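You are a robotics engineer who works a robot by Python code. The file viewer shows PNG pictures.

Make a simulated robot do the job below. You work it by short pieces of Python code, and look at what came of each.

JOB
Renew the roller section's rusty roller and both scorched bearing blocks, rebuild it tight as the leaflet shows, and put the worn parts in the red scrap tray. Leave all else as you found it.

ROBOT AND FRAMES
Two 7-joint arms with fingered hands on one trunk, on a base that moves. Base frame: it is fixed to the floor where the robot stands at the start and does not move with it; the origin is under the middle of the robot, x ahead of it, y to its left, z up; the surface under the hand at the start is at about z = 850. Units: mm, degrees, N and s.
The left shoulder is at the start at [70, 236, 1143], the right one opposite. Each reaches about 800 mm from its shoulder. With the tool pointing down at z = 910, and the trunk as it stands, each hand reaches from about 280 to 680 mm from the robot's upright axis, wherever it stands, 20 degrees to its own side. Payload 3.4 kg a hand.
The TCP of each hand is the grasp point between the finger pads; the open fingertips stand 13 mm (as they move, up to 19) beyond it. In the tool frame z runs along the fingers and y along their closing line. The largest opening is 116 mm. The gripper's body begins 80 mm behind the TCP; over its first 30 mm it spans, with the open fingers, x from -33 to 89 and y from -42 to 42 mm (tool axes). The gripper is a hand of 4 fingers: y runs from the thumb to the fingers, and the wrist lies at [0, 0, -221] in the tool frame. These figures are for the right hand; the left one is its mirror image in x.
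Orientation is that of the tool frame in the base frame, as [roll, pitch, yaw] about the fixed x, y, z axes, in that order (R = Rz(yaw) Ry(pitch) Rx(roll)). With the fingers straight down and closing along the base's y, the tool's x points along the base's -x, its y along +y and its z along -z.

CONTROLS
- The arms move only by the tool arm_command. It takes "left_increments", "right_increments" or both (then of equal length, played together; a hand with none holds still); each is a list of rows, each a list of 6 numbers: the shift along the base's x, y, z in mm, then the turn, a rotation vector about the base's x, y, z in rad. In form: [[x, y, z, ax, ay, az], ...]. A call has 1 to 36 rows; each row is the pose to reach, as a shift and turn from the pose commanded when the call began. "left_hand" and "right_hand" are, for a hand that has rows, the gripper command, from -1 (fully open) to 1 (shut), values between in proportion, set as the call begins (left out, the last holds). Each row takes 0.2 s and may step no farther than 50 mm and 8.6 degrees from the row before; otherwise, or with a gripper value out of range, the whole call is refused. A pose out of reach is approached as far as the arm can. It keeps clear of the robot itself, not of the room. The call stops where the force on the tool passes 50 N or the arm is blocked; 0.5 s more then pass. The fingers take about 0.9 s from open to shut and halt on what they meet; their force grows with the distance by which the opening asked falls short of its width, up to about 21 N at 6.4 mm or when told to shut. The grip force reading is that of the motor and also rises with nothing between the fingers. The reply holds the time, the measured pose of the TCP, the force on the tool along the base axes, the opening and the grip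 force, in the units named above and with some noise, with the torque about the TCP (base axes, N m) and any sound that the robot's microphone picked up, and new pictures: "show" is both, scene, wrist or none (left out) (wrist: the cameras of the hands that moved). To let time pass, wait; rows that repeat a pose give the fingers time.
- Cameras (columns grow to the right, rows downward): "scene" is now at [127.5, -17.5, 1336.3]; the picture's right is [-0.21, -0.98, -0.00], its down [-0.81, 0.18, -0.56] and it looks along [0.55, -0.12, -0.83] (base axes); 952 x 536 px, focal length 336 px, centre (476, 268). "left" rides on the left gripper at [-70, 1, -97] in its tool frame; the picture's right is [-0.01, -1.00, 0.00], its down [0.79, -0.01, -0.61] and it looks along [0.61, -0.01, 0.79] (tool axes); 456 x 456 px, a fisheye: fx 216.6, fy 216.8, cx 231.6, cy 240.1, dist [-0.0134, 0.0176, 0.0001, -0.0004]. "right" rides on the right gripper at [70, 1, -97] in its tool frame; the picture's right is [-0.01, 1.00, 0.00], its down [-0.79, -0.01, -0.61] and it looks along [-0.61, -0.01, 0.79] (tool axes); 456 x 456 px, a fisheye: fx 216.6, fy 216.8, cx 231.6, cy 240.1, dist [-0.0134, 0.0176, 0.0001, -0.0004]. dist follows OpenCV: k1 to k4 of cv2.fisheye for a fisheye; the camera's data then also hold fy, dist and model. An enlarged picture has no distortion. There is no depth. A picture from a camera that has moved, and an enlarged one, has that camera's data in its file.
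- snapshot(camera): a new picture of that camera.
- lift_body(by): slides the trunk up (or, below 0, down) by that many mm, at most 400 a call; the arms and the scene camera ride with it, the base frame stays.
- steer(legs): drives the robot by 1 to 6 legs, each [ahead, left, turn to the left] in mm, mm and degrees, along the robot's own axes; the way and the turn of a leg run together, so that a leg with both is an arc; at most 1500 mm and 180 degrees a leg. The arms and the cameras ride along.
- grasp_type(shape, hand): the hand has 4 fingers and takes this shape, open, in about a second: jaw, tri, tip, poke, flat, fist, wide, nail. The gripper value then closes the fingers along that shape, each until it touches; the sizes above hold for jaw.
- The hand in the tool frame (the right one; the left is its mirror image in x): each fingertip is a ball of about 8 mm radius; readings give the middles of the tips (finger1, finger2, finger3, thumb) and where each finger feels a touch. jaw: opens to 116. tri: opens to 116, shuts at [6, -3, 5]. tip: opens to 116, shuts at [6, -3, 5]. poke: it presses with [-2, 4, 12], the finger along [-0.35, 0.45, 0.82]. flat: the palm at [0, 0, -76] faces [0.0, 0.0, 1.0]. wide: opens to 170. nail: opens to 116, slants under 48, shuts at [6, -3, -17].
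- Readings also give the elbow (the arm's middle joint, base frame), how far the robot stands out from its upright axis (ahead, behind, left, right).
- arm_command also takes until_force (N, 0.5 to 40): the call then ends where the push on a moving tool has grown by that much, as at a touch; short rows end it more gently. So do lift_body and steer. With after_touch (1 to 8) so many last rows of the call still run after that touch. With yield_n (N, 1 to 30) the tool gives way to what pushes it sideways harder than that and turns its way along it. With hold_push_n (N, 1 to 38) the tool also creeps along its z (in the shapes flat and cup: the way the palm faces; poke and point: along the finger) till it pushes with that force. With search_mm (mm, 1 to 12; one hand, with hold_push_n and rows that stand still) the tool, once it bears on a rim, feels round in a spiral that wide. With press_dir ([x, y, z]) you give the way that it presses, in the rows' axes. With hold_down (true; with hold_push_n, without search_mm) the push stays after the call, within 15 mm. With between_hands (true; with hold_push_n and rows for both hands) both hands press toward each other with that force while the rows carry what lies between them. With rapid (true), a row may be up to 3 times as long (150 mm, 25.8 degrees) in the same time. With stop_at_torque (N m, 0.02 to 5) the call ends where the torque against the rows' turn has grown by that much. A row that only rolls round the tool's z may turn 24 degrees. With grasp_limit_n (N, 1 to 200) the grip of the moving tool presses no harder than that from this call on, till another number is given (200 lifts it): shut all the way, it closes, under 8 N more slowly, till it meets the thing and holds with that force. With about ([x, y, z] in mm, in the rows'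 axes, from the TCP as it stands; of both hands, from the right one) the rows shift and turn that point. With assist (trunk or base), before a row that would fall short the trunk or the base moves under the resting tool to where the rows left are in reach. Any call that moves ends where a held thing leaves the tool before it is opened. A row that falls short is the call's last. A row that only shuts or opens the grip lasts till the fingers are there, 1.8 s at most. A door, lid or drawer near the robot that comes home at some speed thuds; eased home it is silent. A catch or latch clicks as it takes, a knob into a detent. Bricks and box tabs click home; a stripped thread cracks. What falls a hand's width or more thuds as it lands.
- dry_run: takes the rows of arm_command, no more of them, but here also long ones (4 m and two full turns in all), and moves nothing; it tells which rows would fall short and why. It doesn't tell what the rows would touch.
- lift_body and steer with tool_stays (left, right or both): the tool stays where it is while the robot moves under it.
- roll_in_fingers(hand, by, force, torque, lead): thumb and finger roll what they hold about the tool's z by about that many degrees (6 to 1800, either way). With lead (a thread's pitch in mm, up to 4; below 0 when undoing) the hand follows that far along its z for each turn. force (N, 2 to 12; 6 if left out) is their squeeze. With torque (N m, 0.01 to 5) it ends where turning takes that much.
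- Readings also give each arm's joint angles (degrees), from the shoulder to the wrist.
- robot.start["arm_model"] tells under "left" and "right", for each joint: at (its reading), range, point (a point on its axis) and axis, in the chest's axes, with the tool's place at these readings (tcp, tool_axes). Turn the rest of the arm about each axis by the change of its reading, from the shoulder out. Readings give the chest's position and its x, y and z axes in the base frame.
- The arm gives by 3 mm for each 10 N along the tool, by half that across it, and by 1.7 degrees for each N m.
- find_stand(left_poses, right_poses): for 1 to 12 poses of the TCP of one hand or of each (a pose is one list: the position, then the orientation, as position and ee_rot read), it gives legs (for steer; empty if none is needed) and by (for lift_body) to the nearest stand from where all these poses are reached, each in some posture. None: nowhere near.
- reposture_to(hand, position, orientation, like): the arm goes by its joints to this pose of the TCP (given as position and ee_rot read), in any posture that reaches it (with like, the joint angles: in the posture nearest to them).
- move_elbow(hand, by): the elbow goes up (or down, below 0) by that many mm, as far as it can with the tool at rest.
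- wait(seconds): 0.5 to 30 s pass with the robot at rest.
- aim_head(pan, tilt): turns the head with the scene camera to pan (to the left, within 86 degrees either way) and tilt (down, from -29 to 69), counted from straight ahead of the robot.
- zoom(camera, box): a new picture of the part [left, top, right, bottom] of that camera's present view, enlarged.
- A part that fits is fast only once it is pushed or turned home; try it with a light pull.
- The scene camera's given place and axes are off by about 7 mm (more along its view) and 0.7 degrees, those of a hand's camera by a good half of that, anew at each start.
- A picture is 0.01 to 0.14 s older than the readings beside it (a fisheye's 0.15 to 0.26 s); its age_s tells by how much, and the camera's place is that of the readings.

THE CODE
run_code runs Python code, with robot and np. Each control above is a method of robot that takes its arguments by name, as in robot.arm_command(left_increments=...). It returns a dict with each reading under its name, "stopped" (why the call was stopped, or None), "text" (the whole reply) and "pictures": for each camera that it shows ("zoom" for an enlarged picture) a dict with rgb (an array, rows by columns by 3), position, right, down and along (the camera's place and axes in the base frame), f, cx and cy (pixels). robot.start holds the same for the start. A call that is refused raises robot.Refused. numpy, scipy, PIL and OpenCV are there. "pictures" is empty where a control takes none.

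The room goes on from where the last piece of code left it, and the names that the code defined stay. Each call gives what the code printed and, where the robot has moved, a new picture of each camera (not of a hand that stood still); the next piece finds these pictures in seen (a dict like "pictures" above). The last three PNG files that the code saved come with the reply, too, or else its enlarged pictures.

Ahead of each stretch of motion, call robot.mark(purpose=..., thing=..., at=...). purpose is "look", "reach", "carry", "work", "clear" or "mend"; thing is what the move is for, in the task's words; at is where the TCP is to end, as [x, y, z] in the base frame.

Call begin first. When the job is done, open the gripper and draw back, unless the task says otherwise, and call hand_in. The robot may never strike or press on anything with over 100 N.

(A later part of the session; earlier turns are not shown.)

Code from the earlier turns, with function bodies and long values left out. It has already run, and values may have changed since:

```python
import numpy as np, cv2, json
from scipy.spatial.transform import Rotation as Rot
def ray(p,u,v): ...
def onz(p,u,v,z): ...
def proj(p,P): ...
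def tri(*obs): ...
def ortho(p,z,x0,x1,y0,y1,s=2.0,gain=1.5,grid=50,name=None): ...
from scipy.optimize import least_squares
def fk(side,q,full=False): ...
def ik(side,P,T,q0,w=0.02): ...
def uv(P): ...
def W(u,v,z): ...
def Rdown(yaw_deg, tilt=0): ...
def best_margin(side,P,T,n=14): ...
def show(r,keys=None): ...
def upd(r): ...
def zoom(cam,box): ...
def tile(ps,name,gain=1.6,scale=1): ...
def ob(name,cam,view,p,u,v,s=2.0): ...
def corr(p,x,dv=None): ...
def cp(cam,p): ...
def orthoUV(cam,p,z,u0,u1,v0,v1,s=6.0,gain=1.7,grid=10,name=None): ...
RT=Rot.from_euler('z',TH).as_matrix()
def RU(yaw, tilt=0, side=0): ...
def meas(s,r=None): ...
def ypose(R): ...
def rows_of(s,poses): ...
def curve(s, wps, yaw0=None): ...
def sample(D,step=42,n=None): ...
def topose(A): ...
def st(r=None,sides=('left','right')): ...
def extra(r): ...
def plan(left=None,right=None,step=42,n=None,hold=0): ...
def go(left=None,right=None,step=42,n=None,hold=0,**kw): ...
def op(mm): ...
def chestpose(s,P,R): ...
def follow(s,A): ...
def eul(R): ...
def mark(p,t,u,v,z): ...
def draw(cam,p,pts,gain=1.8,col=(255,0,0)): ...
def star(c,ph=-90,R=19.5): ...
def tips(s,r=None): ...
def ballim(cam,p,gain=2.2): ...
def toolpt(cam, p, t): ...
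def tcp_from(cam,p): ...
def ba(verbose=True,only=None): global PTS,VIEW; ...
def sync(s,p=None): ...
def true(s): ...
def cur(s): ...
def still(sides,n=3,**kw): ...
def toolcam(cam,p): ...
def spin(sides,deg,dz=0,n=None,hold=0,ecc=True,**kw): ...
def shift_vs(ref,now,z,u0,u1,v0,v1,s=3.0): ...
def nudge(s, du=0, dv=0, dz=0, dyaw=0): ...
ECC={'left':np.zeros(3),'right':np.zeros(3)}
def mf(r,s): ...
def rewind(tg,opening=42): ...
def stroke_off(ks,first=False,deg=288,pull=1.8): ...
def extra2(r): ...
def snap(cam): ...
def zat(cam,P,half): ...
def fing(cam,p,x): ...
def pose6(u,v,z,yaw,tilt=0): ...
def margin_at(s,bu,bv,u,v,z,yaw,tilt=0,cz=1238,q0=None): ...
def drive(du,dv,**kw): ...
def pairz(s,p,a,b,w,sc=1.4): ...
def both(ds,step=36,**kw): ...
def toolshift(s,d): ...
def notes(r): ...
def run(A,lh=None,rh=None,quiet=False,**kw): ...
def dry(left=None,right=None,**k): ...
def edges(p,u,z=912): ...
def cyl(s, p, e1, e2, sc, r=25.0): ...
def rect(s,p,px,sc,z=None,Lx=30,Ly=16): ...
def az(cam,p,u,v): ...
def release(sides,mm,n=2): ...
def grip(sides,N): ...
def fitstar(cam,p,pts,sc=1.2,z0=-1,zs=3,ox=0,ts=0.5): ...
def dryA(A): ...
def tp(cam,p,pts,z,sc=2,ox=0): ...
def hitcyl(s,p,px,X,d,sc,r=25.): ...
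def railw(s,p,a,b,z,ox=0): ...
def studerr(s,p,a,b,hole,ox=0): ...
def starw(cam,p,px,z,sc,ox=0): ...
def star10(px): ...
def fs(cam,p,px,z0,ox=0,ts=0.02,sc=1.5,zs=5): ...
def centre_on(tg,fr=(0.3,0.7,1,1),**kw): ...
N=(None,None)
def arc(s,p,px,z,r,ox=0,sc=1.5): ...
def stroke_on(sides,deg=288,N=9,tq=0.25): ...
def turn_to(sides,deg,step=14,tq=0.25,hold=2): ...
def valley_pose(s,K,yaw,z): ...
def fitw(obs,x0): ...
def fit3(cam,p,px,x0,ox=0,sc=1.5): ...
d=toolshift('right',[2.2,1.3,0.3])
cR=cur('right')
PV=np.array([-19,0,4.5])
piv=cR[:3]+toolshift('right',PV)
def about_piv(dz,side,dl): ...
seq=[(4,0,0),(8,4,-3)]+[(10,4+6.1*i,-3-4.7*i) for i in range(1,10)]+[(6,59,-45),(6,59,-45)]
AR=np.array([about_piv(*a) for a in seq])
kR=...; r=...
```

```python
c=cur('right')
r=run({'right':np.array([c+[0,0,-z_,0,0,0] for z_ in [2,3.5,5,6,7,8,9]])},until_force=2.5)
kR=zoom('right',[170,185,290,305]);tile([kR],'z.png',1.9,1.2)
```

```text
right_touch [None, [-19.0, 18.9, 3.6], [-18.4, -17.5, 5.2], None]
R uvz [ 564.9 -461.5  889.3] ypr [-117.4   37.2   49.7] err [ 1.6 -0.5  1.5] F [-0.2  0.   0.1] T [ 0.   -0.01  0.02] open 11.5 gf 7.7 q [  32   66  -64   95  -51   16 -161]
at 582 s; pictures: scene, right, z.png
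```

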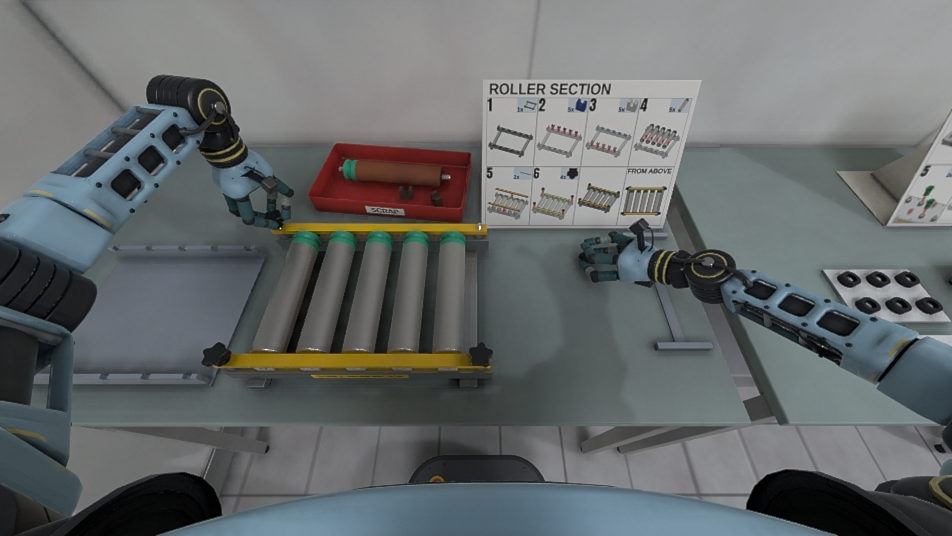

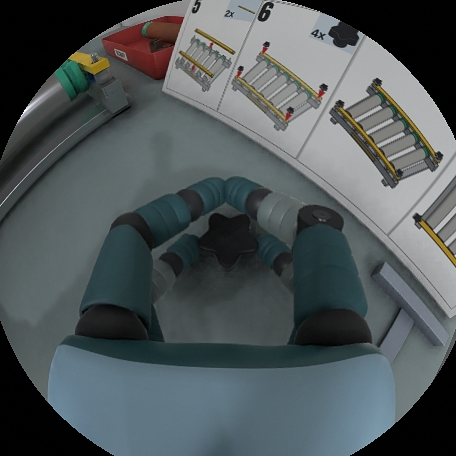

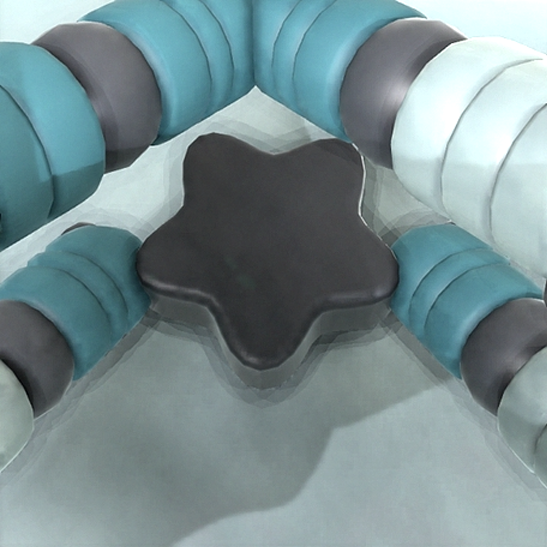

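```python
c=cur('right')
r=run({'right':np.array([c+[0,0,-z_,0,0,0] for z_ in [1,2,3,4,4]])},until_force=2.0)
kR=zoom('right',[170,185,290,305]);tile([kR],'z.png',1.9,1.2)
```

```text
STOPPED: stopped in row 3 (right hand): the force on the tool changed by as much as was asked; the commanded pose now lies on the row's line, as far along as the tool got
   right_touch [None, [-18.8, 18.5, 3.3], [-17.4, -18.7, 4.0], None]
R uvz [ 564.1 -461.2  888.8] ypr [-117.5   37.1   49.6] err [0. 0. 0.] F [-0.5 -0.2  1.3] T [0.01 0.01 0.01] open 11.5 gf 7.8 q [  32   66  -64   95  -51   16 -161]
at 586 s; pictures: scene, z.png
```

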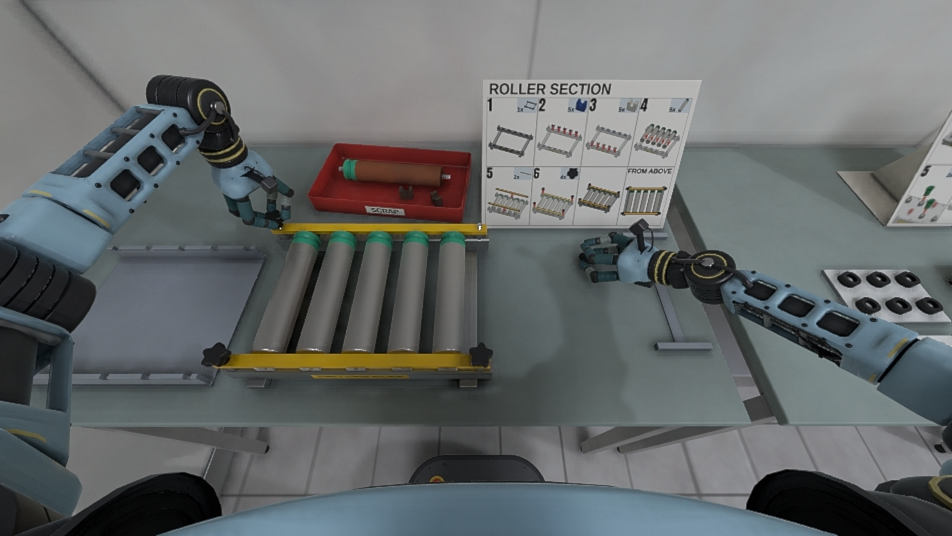

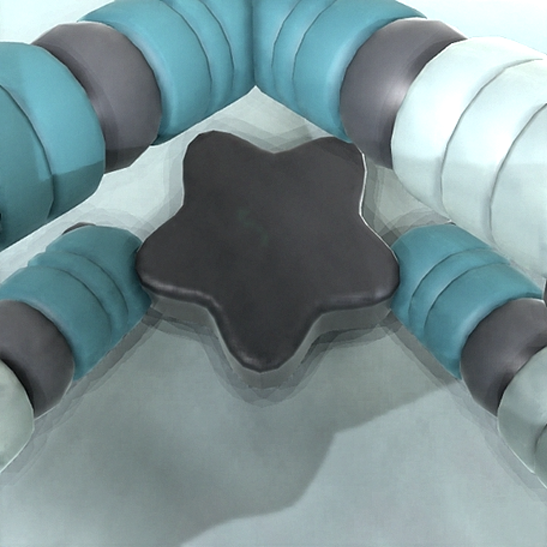

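```python
r=release(['right'],50,3)
kR=zoom('right',[170,185,290,305]);tile([kR],'z0.png',1.9,1.0)
assert r.get('right_touch') is None and r['right_opening']>45
c=cur('right')
Rw=[(c[0]-1,c[1]-1,c[2]+12,*c[3:]),(562.5,-462.5,903,226,0,0)]
if dry(right=Rw):
    mark('reach','FR star knob',562.5,-462.5,877)
    r=go(right=Rw,hold=1)
    kR=zoom('right',[175,155,295,275]);tile([kR],'z.png',1.9,1.5)
```

```text
right open 50.4 gf 0.0 touch None
10 rows: ['every row is in reach']
R uvz [ 563.4 -463.3  901.5] ypr [-134.     0.2    0.1] err [ 0.9 -0.8 -1.5] F [0.6 0.5 1. ] T [ 0.02 -0.   -0.01] open 50.4 gf 0.2 q [ 76  42 -92  80 -99  77 -97]
at 592 s; pictures: scene, right, z0.png, z.png
```

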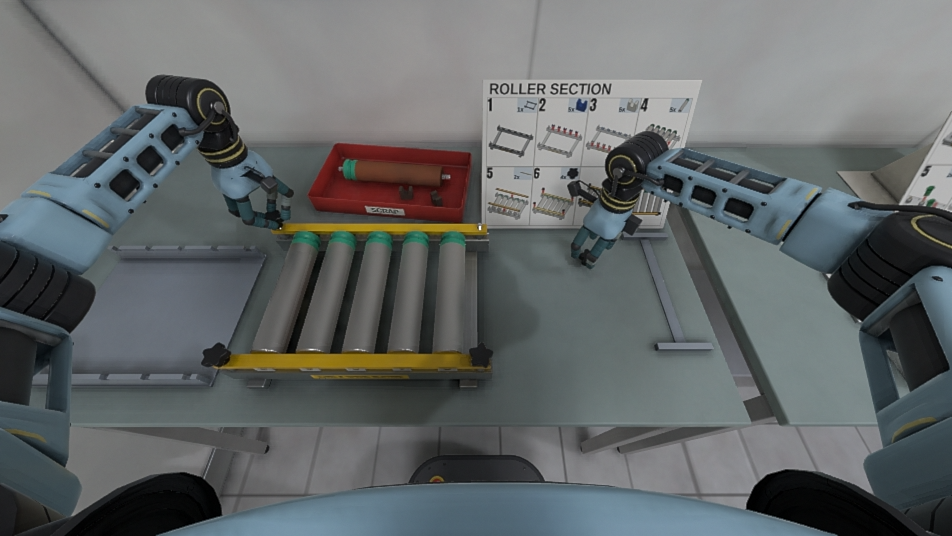

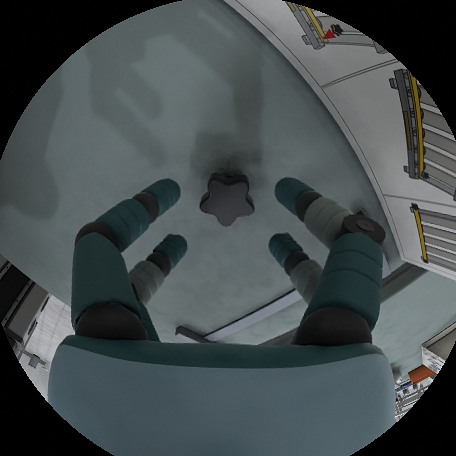

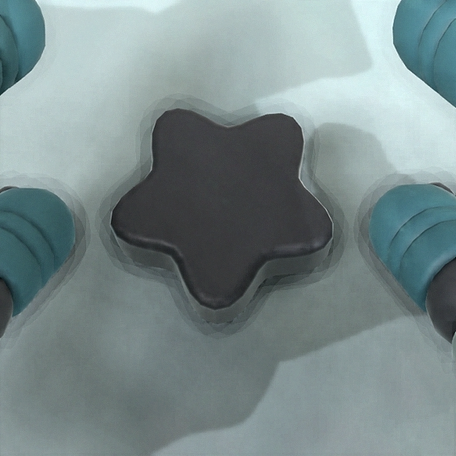

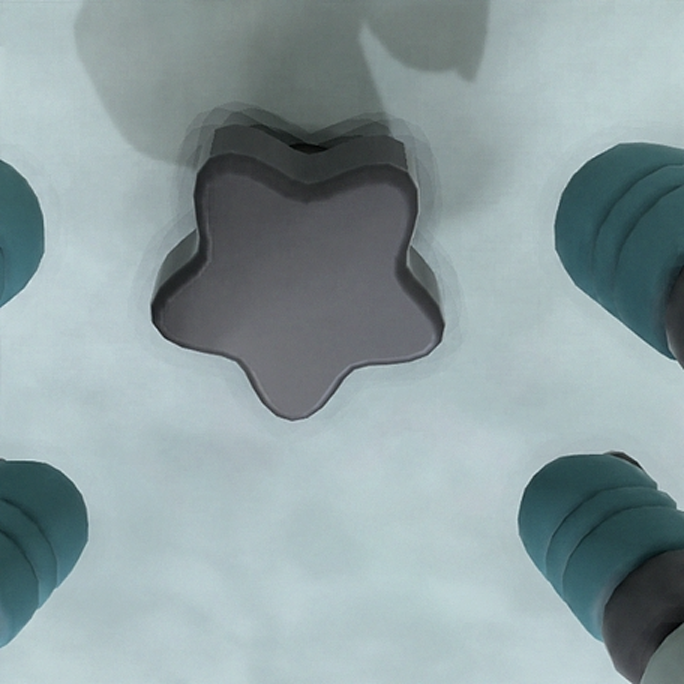

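```python
xR,aR=fs('right',kR,[(292,420),(238,360),(151,318),(198,255),(201,164),(310,184),(411,174),(409,262),(444,336),(353,368)],25.5)
r=centre_on({'right':(xR-[0,0,0.5],aR)},rh=op(28))
r=still(['right'],3,rh=1,grasp_limit_n=6,quiet=True)
if r['right_grasp_force']<4: r=still(['right'],3,quiet=True)
print(r['right_grasp_force'],r['right_fingertips'],r.get('right_touch'))
kR=zoom('right',[175,165,295,285]);tile([kR],'z.png',1.9,1.2)
cR=cur('right')
Rw=[(cR[0]+1,cR[1]+3,925,cR[3]+5,0,0),(582,-320,1002,272,0,0),(592.3,-231.5,989,298,0,0)]
ok=dry(right=Rw)
```

```text
right cost 12.0 pos [ 2.1 -0.5 24.7] tilt [0.2 1.1] phase err 4.2
R uvz [ 563.  -459.6  878. ] ypr [-138.    -0.1   -0.1] err [-0.6  1.  -0.8] F [ 0.2 -1.4 -0.3] T [0.02 0.01 0.  ] open 27.3 gf 0.1 q [  74   40  -92   77 -100   74  -94]
4.3 [[19.4, 14.2, 3.9], [-19.0, 10.9, 4.8], [-19.3, -12.4, 4.0], [19.0, -15.0, 3.9]] [[14.1, 11.2, 4.0], [-15.0, 5.8, 4.9], [-16.9, -5.8, 4.6], [14.9, -11.4, 4.9]]
11 rows: ['every row is in reach']
at 595 s; pictures: scene, right, z.png
```

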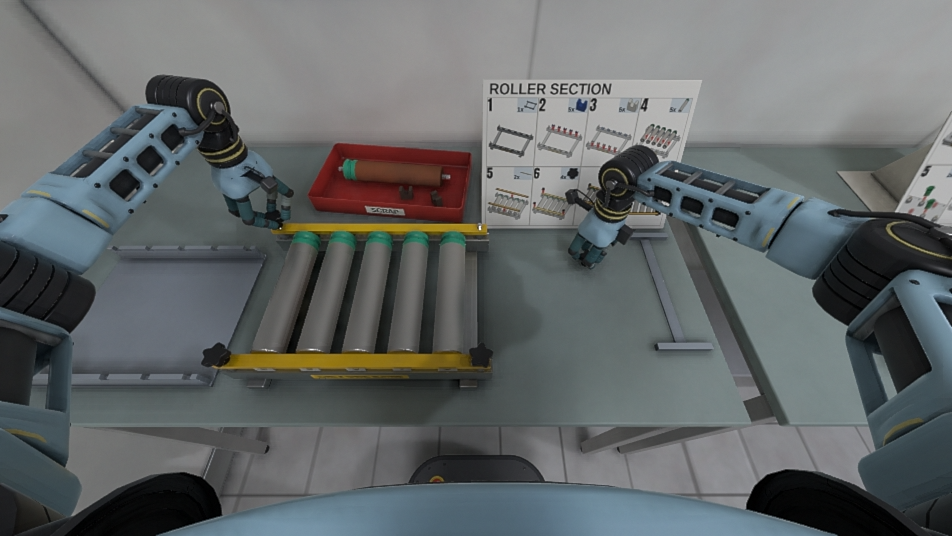

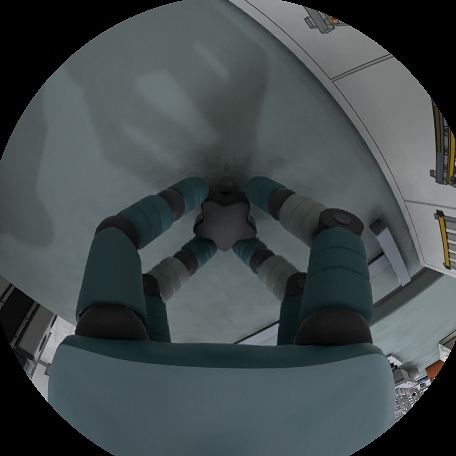

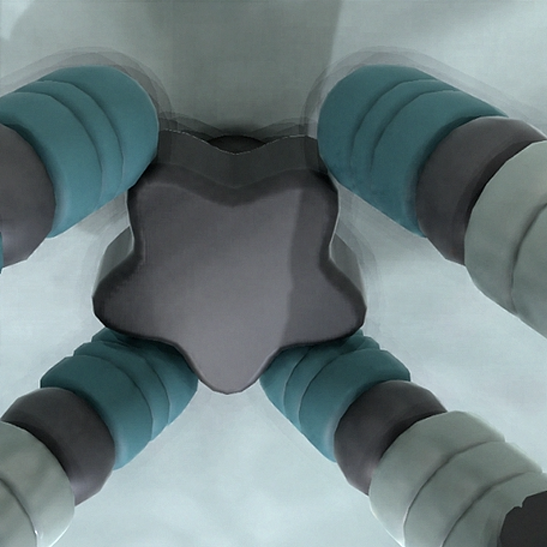

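```python
mark('carry','FR star knob',592.3,-231.5,968)
r=go(right=Rw,hold=1);st(r,['left'])
kR=zoom('right',[175,155,295,275]);h2=zoom('right',[206,170,251,215]);tile([kR,h2],'z.png',2.0,1.5)
```

```text
right_touch [[14.3, 11.1, 3.4], [-14.7, 7.3, 5.4], [-17.2, -4.7, 3.8], [14.5, -10.2, 4.1]]
R uvz [ 591.7 -231.9  986.7] ypr [-61.9   0.1   0.2] err [-0.6 -0.4 -2.3] F [ 0.4 -1.4 -0.7] T [-0.01  0.05 -0.02] open 13.3 gf 4.5 q [  86    2  -91   52  -93   86 -159]
L uvz [592.1 167.  970.9] ypr [-122.2   -0.4    0.1] err [-2.5 -0.6  0.6] F [-0.9 -2.   1. ] T [ 0.02 -0.   -0.02] open 12.5 gf 5.9 q [  70   49  -65   64 -106   92  159]
at 599 s; pictures: scene, right, z.png
```

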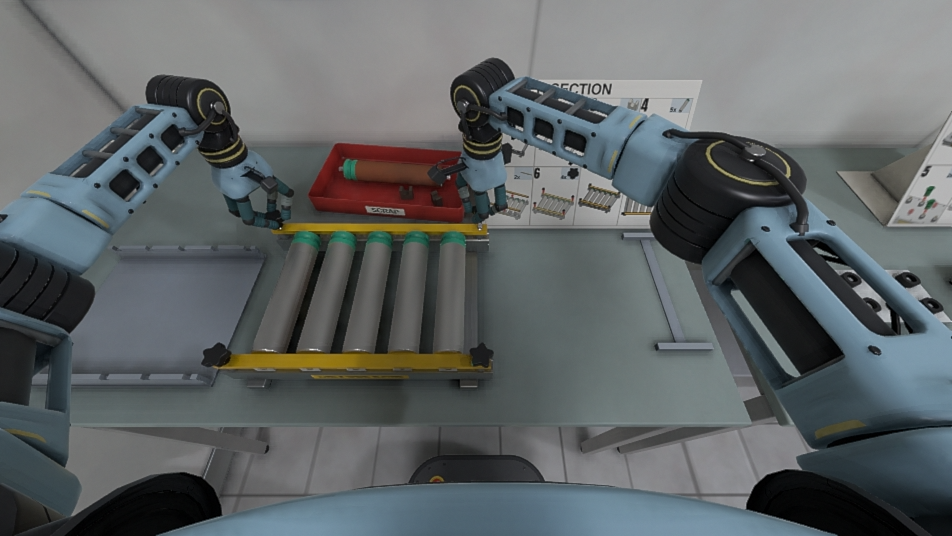

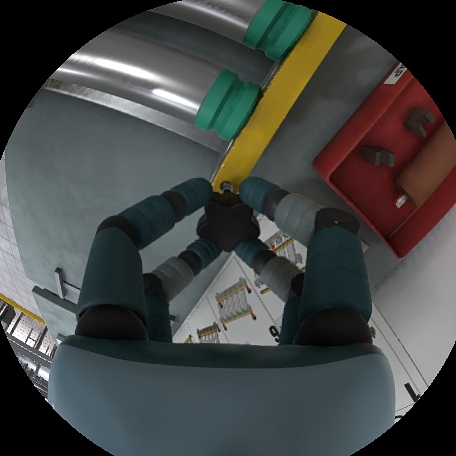

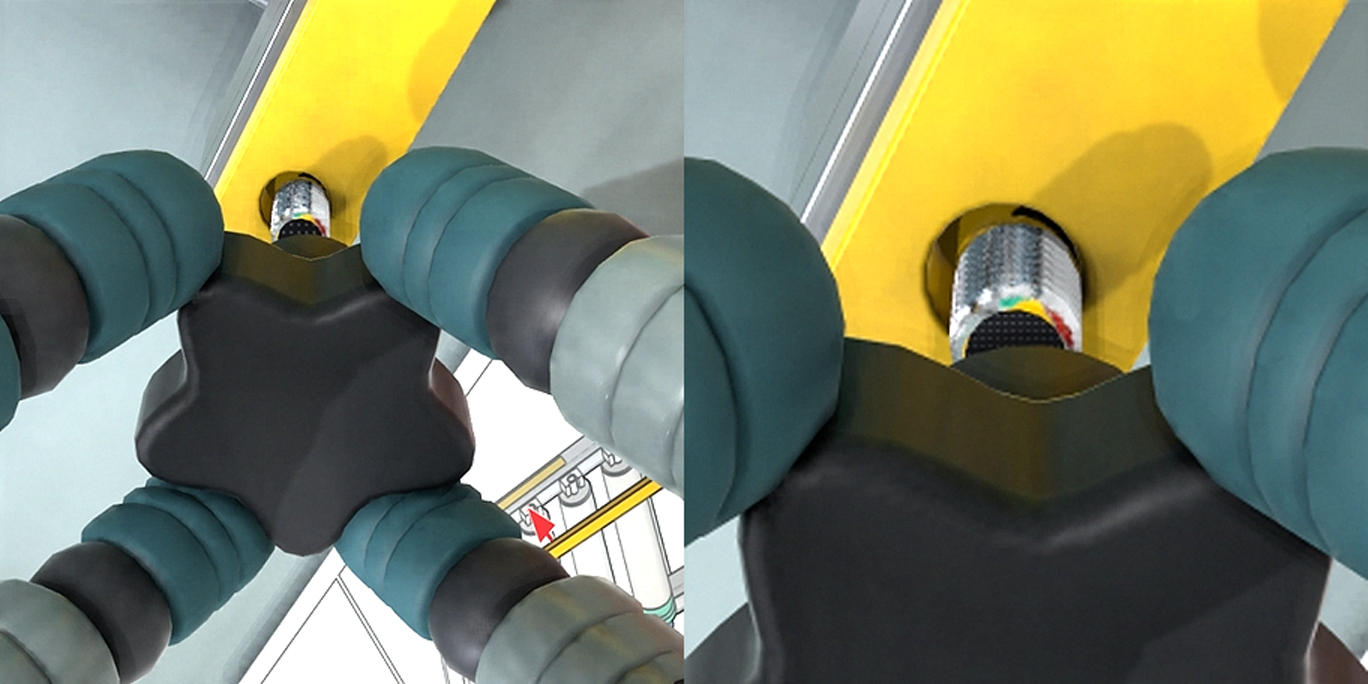

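```python
xR,aR=fs('right',kR,[(305,556),(240,495),(135,452),(181,383),N,(313,305),N,(432,382),(474,458),(370,499)],0,ts=0.05,zs=1.5)
hubR=arc('right',h2,[(951,365),(990,350),(1035,346),(1080,352),(1122,370)],xR[2]+25,9,684)
print('hole by size',pairz('right',h2,(924-684,272),(1087-684,276),10,1.5))
for z_ in (50,52.2): print(z_,'stud',arc('right',h2,[(953,275),(975,236),(1018,222),(1060,238),(1082,280)],z_,4,684).round(1),'top',tp('right',h2,[(1015,311)],z_-10,1.5,684).round(1))
print('hub',hubR.round(1))
stud=arc('right',h2,[(953,275),(975,236),(1018,222),(1060,238),(1082,280)],51.5,4,684)
d=toolshift('right',np.r_[stud-hubR,0]);print(stud-hubR,d)
c=cur('right')
r=run({'right':np.array([c+np.r_[d[:2]*0.85,-z_,0,0,0] for z_ in [4,9,12,12]])})
h2=zoom('right',[195,160,265,230]);tile([h2],'z.png',2.0,1.5)
```

```text
right cost 12.5 pos [ 0.6  0.6 -0.4] tilt [1.3 0.4] phase err 2.3
hole by size [ 1.9 -1.7 50.7]
50 stud [ 1.5 -0.9] top [[ 4.2 -0.8 40. ]]
52.2 stud [ 0.6 -1. ] top [[ 3.2 -0.9 42.2]]
hub [0.  0.3]
[ 0.8409877 -1.26553  ] [-1.51221648  0.14841771  0.        ]
   right_touch [[13.5, 10.9, 3.3], [-14.7, 6.9, 4.8], [-16.9, -5.7, 4.7], [14.9, -9.5, 3.6]]
R uvz [ 591.5 -233.   975.6] ypr [-61.9   0.1   0.2] err [ 0.5 -1.6 -1.4] F [ 1.   0.8 -0.2] T [ 0.    0.02 -0.02] open 13.3 gf 4.3 q [  85    2  -91   52  -94   85 -159]
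at 600 s; pictures: scene, right, z.png
```

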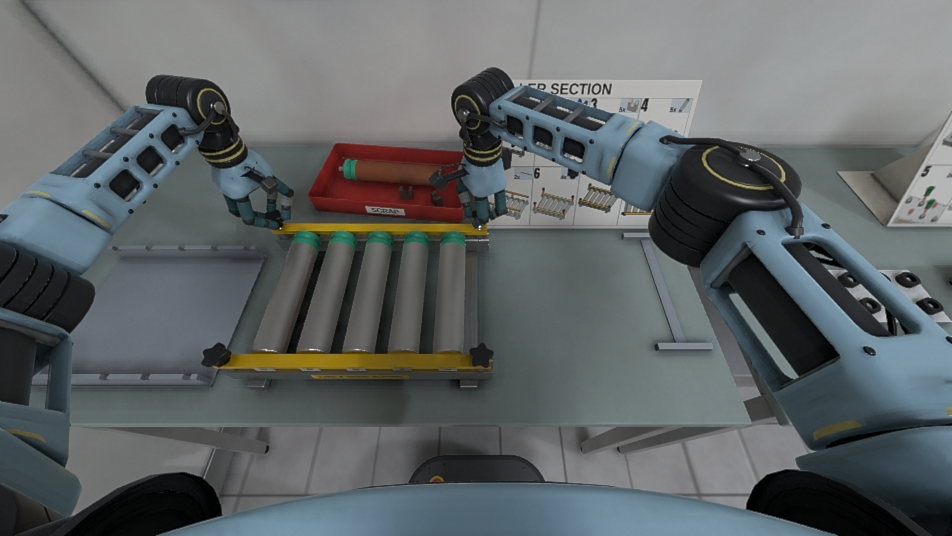

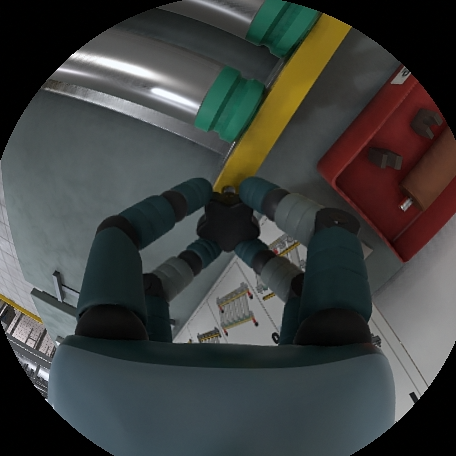

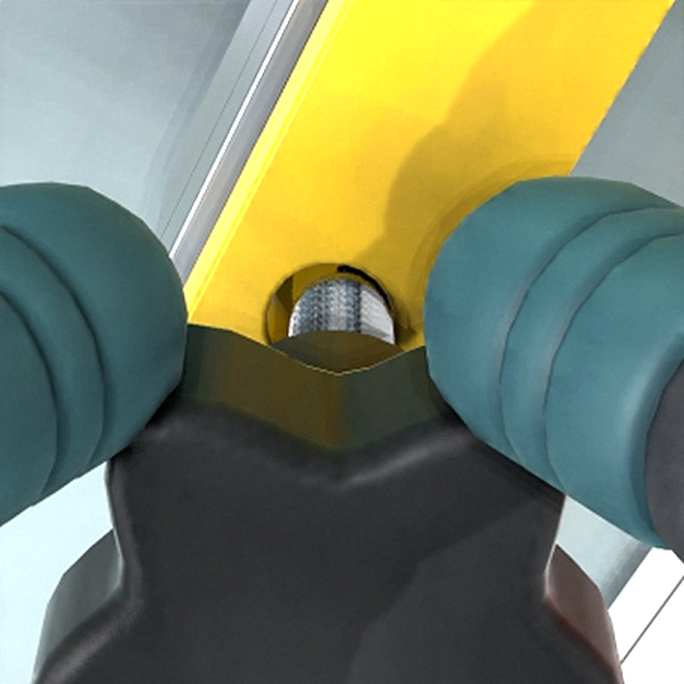

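```python
hubR=arc('right',h2,[(272,344),(305,333),(338,330),(372,336),(403,350)],24.6,9)
stud=arc('right',h2,[(289,325),(306,291),(341,279),(377,292),(396,330)],40,4);print(hubR.round(1),stud.round(1))
dd=stud-hubR;assert np.linalg.norm(dd)<2.8
d=toolshift('right',np.r_[dd*0.8,0]);c=cur('right')
r=run({'right':np.array([c+np.r_[d[:2],-z_,0,0,0] for z_ in [1,2.5,4,5.5,7,8,9]])},until_force=3.5)
h2=zoom('right',[195,160,265,230]);h1=zoom('left',[195,160,265,230]);tile([h1,h2],'z.png',2.0,1.3)
```

```text
[0.  0.2] [2.  0.8]
   right_touch [[14.2, 11.6, 4.2], [-15.2, 5.4, 5.1], [-17.2, -4.8, 3.7], [14.7, -9.7, 5.3]]
R uvz [ 591.1 -230.4  967.9] ypr [-61.9   0.1   0.2] err [ 0.5 -0.7 -0.1] F [-0.6  0.8 -0.7] T [-0.01  0.02  0.  ] open 11.8 gf 3.8 q [  84    2  -92   51  -94   84 -159]
at 602 s; pictures: scene, right, z.png
```

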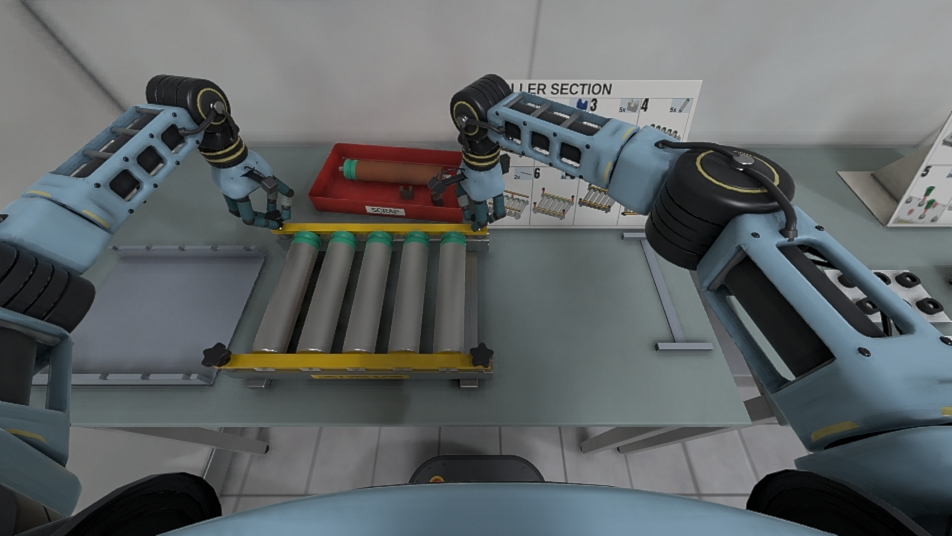

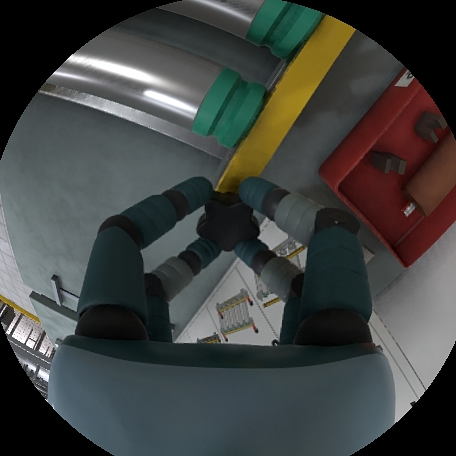

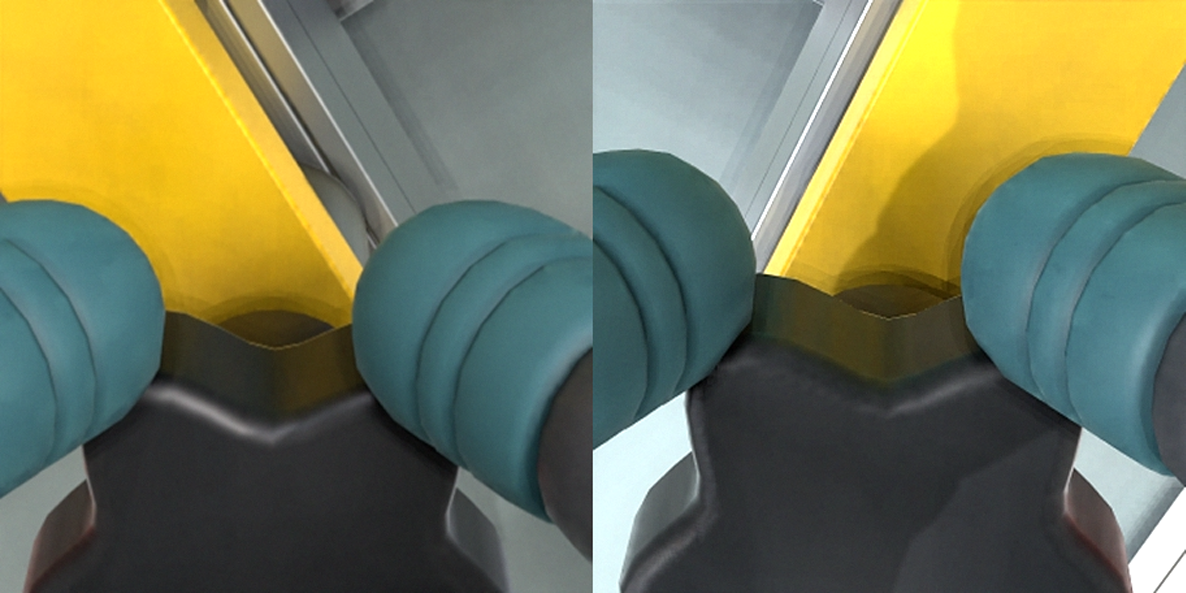

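```python
mark('work','FL and FR star knobs',593,168,968)
ECC['left']=np.zeros(3);ECC['right']=np.zeros(3)
cL=cur('left');cR=cur('right');n=13;fr=np.r_[np.arange(1,n+1)/n,1,1]
A={'left':np.array([cL+[-0.5*min(1,4*f),-0.4*min(1,4*f),-1.5*f,-288*f,0,0] for f in fr]),'right':np.array([cR+[0,0,-1.5*min(1,6*f)-1.2*f,-288*f,0,0] for f in fr])}
r=run(A,stop_at_torque=0.3)
for s in('left','right'): print(s,r[s+'_fingertips'],cur(s))
kL=zoom('left',[175,155,295,275]);kR=zoom('right',[175,155,295,275]);tile([kL,kR],'z.png',1.9,1.5)
```

```text
left_mean force [4.4 1.5 1.1]
   left_touch [[-13.6, 12.3, 5.5], [16.5, 7.0, 4.3], [16.0, -5.5, 3.6], [-13.9, -9.8, 4.5]]
   right_mean force [-2.3 -4.9  4.4]
   right_touch [[15.0, 10.8, 4.3], [-16.0, 6.2, 4.2], [-17.5, -6.1, 3.6], [14.8, -10.5, 4.2]]
L uvz [593.5 167.1 969.2] ypr [-49.9  -0.4  -0.3] err [-0.7 -0.1  0.4] F [3.4 1.8 1.4] T [-0.01 -0.01  0.03] open 11.2 gf 6.1 q [  75   50  -76   63 -100   88 -128]
R uvz [ 589.8 -231.8  966. ] ypr [ 9.6 -0.3 -0.1] err [-0.8 -2.   0.7] F [-1.9 -5.3  4.6] T [-0.03 -0.01  0.04] open 12.7 gf 5.9 q [ 82   1 -88  50 -98  87 129]
left [[-19.3, 14.9, 5.8], [19.1, 10.8, 3.8], [19.0, -10.9, 3.9], [-18.8, -12.6, 4.5]] [594.10643885 167.16391525 968.8        -50.          -0.
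  -0.        ]
right [[19.5, 12.9, 4.0], [-19.2, 9.1, 4.4], [-19.0, -11.4, 3.8], [19.0, -14.7, 4.0]] [ 590.62920306 -229.73741689  965.3          10.           -0.
   -0.        ]
at 605 s; pictures: scene, right, left, z.png
```

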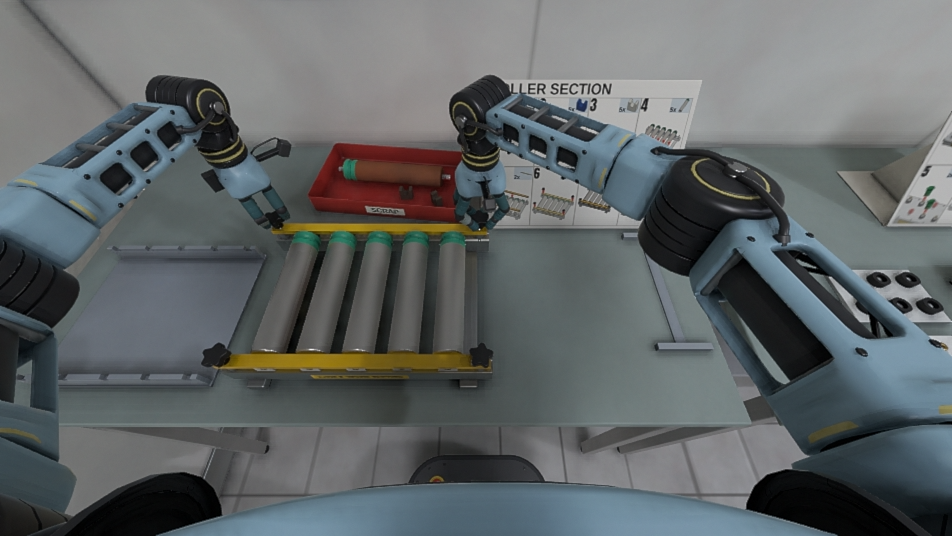

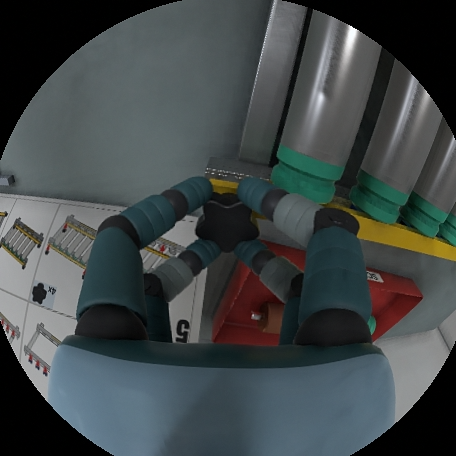

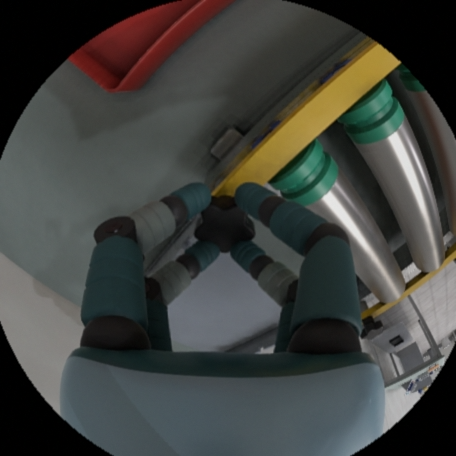

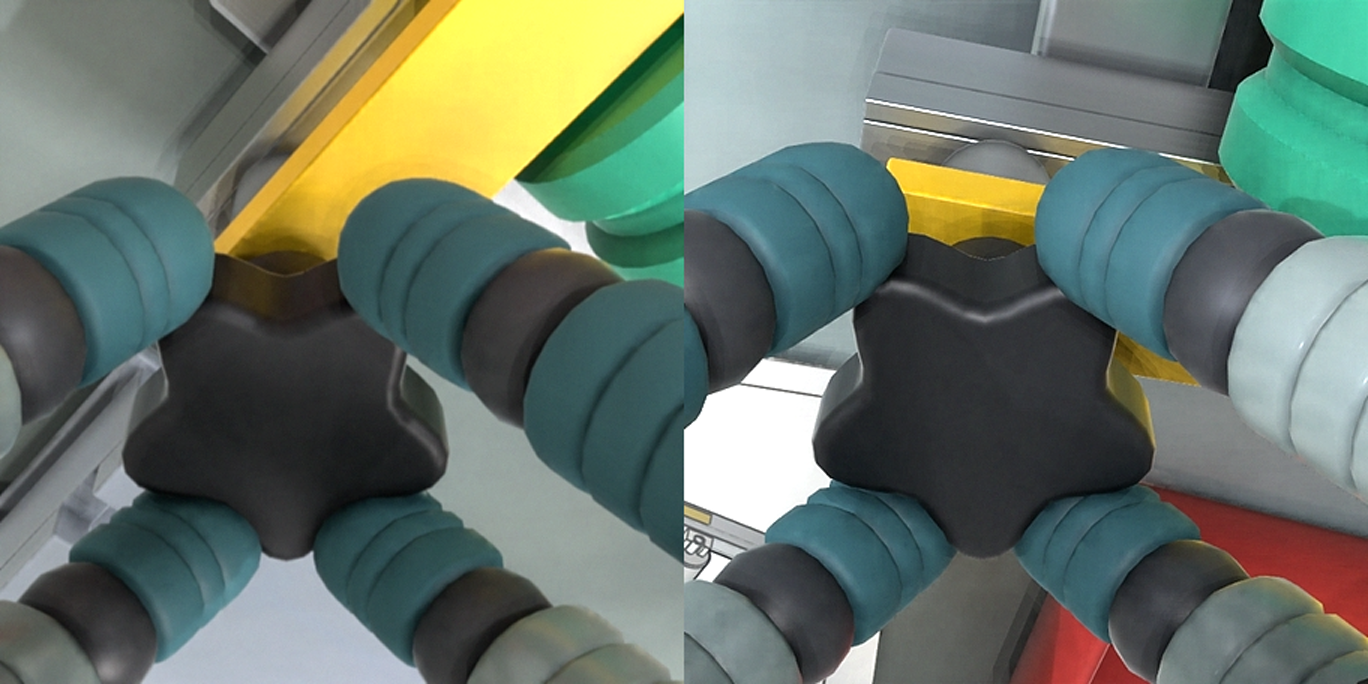

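```python
S={'left':dict(c=np.array([594.9,167.4]),z=967.8,y=238.,t=0.8),'right':dict(c=np.array([590.2,-230.9]),z=966.2,y=297.,t=0.8)}
for i in range(2):
    r=stroke_on(['left','right'])
    if r['stopped']: break
    for s in S: S[s]['y']+=1
kL=zoom('left',[175,155,295,275]);kR=zoom('right',[175,155,295,275]);tile([kL,kR],'z.png',1.9,1.5)
```

```text
left turned 288 total 1.6 F [-0.7  4.5 -0.2] Tz 0.02 uvz [593.1 169.6 966.2] tips [16.0, 8.6, -10.7, -15.5] gf 8.9 J7 -128.6
right turned 288 total 1.6 F [-0.3 -3.3 -0.4] Tz 0.03 uvz [ 591.1 -231.6  963.8] tips [15.9, 11.1, -9.7, -14.7] gf 9.2 J7 130.3
left turned 288 total 2.4 F [-1.5  0.7  0.3] Tz 0.05 uvz [592.8 168.5 964.2] tips [15.5, 7.3, -10.7, -15.9] gf 9.4 J7 -127.7
right turned 288 total 2.4 F [3.  0.1 0.9] Tz 0.02 uvz [ 591.1 -232.9  961.1] tips [16.7, 10.9, -8.6, -13.3] gf 8.5 J7 129.3
at 626 s; pictures: scene, right, left, z.png
```

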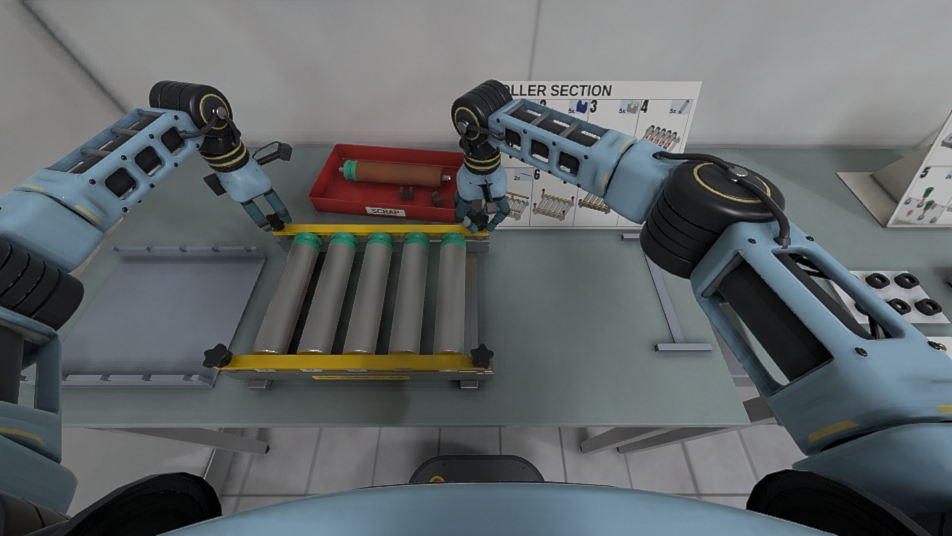

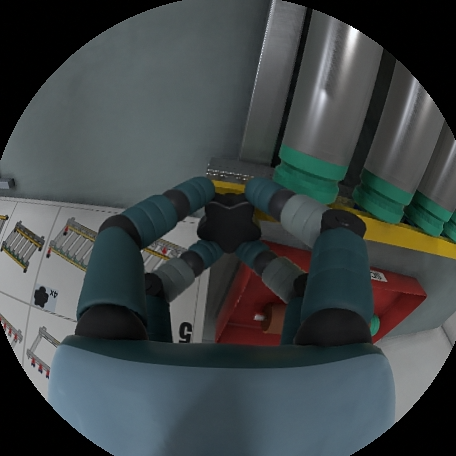

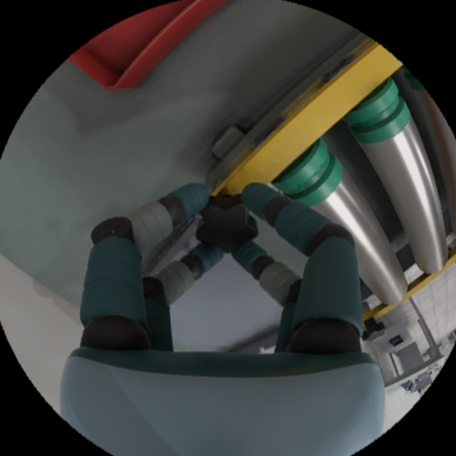

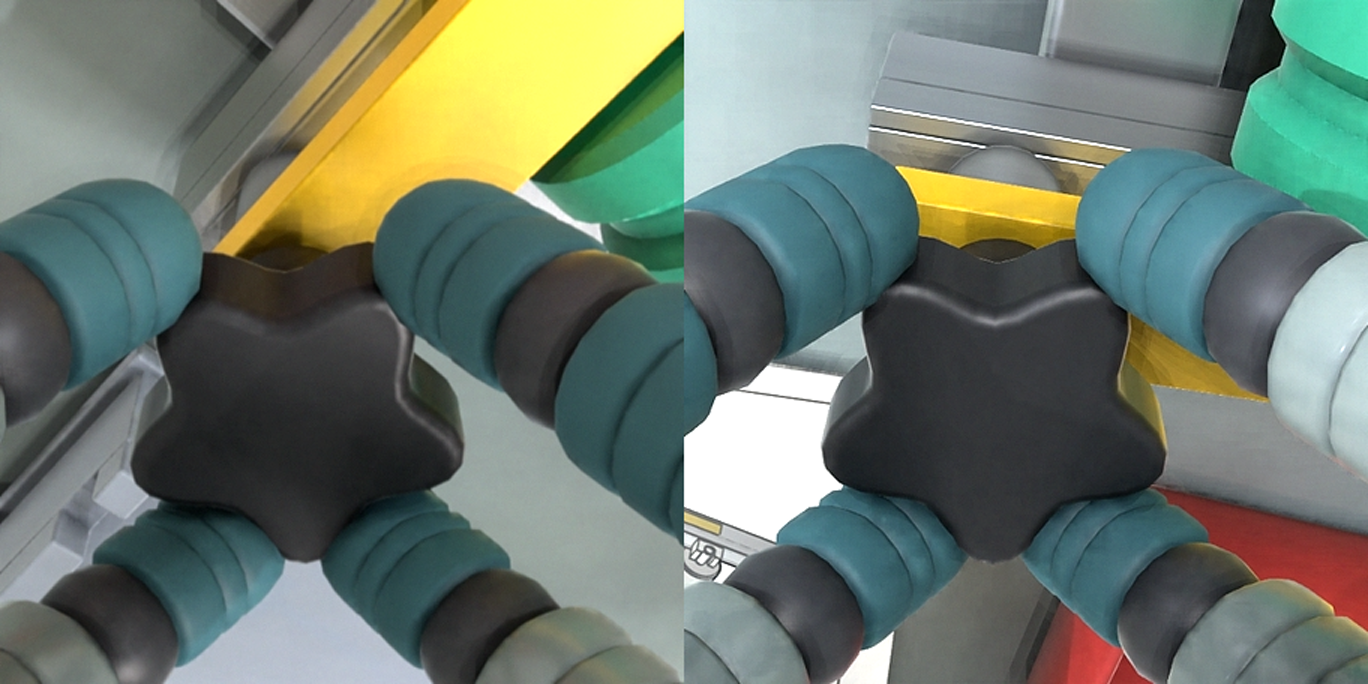

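```python
for i in range(2):
    r=stroke_on(['left','right'])
    if r['stopped']: break
    for s in S: S[s]['y']+=1
kL=zoom('left',[175,155,295,275]);kR=zoom('right',[175,155,295,275]);tile([kL,kR],'z.png',1.9,1.5)
```

```text
left turned 288 total 3.2 F [-1.6 -0.1  0.1] Tz -0.03 uvz [592.8 168.6 963.7] tips [15.5, 9.7, -12.2, -17.4] gf 6.6 J7 -126.7
right turned 288 total 3.2 F [-0.2 -1.7  0.2] Tz 0.01 uvz [ 591.1 -233.6  960.4] tips [18.3, 11.5, -10.4, -13.0] gf 9.0 J7 127.5
left turned 288 total 4.0 F [-0.9 -1.9  0.8] Tz 0.05 uvz [592.8 169.1 963.2] tips [17.3, 10.1, -9.7, -15.8] gf 8.7 J7 -125.3
right turned 288 total 4.0 F [3.3 3.5 0. ] Tz 0.03 uvz [ 592.5 -232.1  959.1] tips [17.2, 10.4, -8.9, -15.0] gf 8.9 J7 127.7
at 646 s; pictures: scene, right, z.png
```

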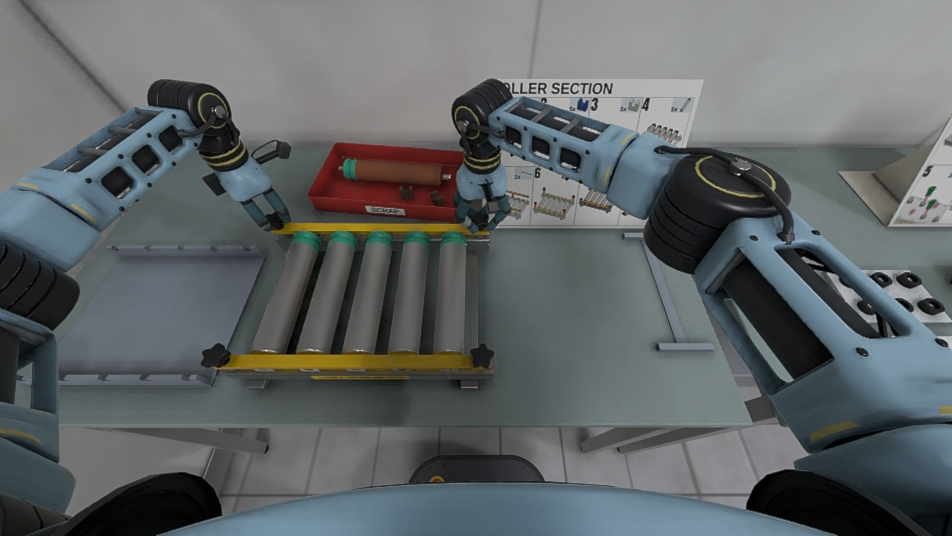

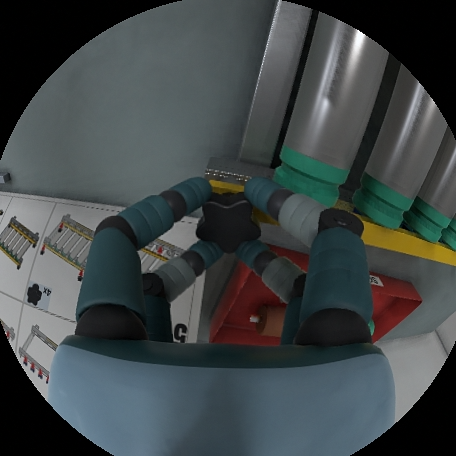

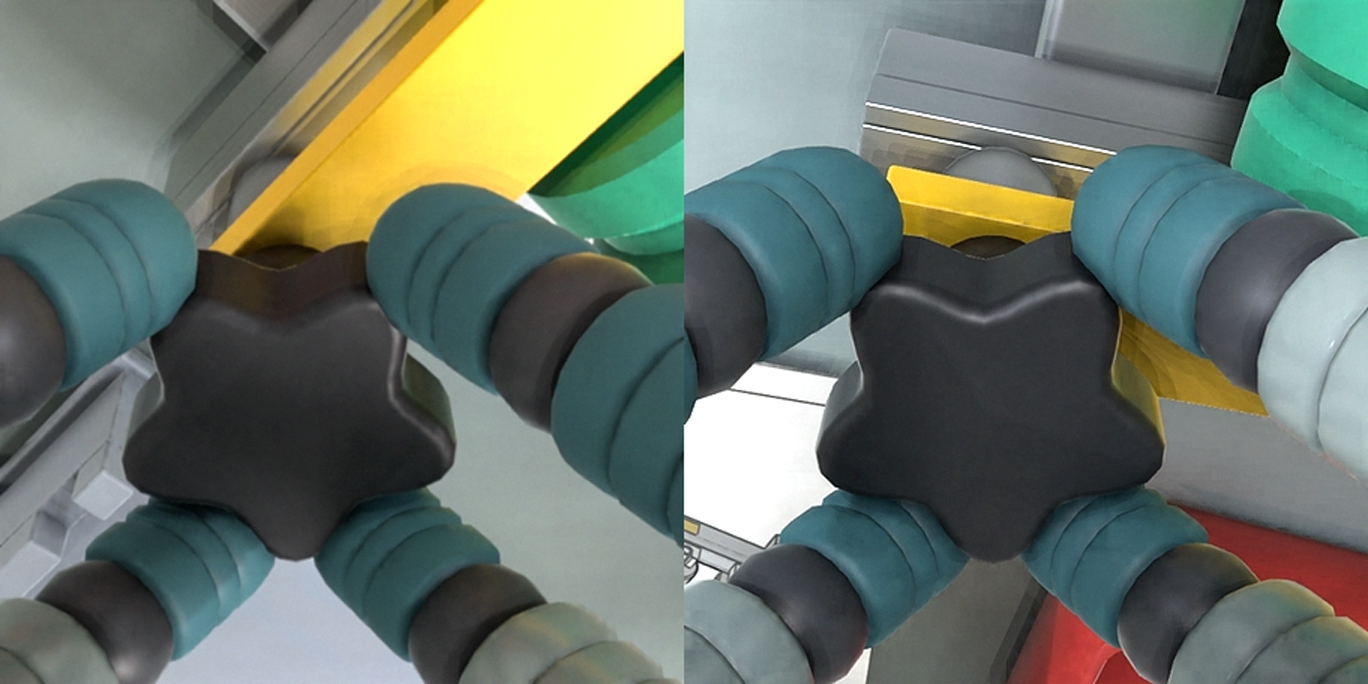

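```python
xL,aL=fs('left',kL,[(297,562),(226,503),(123,468),(162,388),N,(279,320),N,(402,378),(456,452),(358,502)],0,ts=0.01,zs=1.5)
xR,aR=fs('right',kR,[(997,562),(924,503),(817,458),(858,380),N,(986,310),N,(1116,375),(1163,452),(1060,502)],0,684,ts=0.01,zs=1.5)
EV={'left':np.array([-13.2,0,0]),'right':np.array([13.0,0,0])}
A={}
for s,x,a in(('left',xL,aL),('right',xR,aR)):
    c=cur(s);K=c[:3]+toolshift(s,x);ye=c[3]-a+216+3;rows=[c]
    for i in range(1,11):
        y=c[3]+(ye-c[3])*i/10;g=np.clip((i-6)/4,0,1);e=valley_pose(s,K,y,K[2]-0.3);rows.append(np.r_[K[:2]*(1-g)+e[:2]*g,e[2:]])
    A[s]=np.array(rows+rows[-1:]);print(s,K,A[s][-1])
if dryA(A):
    r=run(A,lh=op(46),rh=op(46))
    kL=zoom('left',[175,145,295,265]);kR=zoom('right',[175,145,295,265]);tile([kL,kR],'z.png',1.9,1.5)
```

```text
left cost 16.1 pos [-2.8  0.7 -0.5] tilt [-0.1  0.3] phase err -3.4
right cost 24.9 pos [ 1.7  0.3 -2.2] tilt [ 0.  -0.1] phase err -0.8
left [596.33129538 167.11206487 963.49061214] [609.48826005 166.0470387  963.19061214 175.37212829   0.
   0.        ]
right [ 589.05790609 -232.15303755  963.63375471] [ 581.0236981  -242.37318931  963.33375471  231.82860345    0.
    0.        ]
12 rows: ['left hand would fall short: row 10, 11, 12 (row 10: joint 7 at its end (1 is at the shoulder); short by 2.0 mm and 114.0 degrees; another posture of the arm reaches the last pose; with assist the robot looks for a place from which the rows are in reach)', 'right hand would fall short: row 10, 11, 12 (row 10: joint 5, 7 at its end (1 is at the shoulder); short by 2.0 mm and 99.0 degrees; another posture of the arm reaches the last pose; with assist the robot looks for a place from which the rows are in reach)']
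at 646 s; pictures: scene
```

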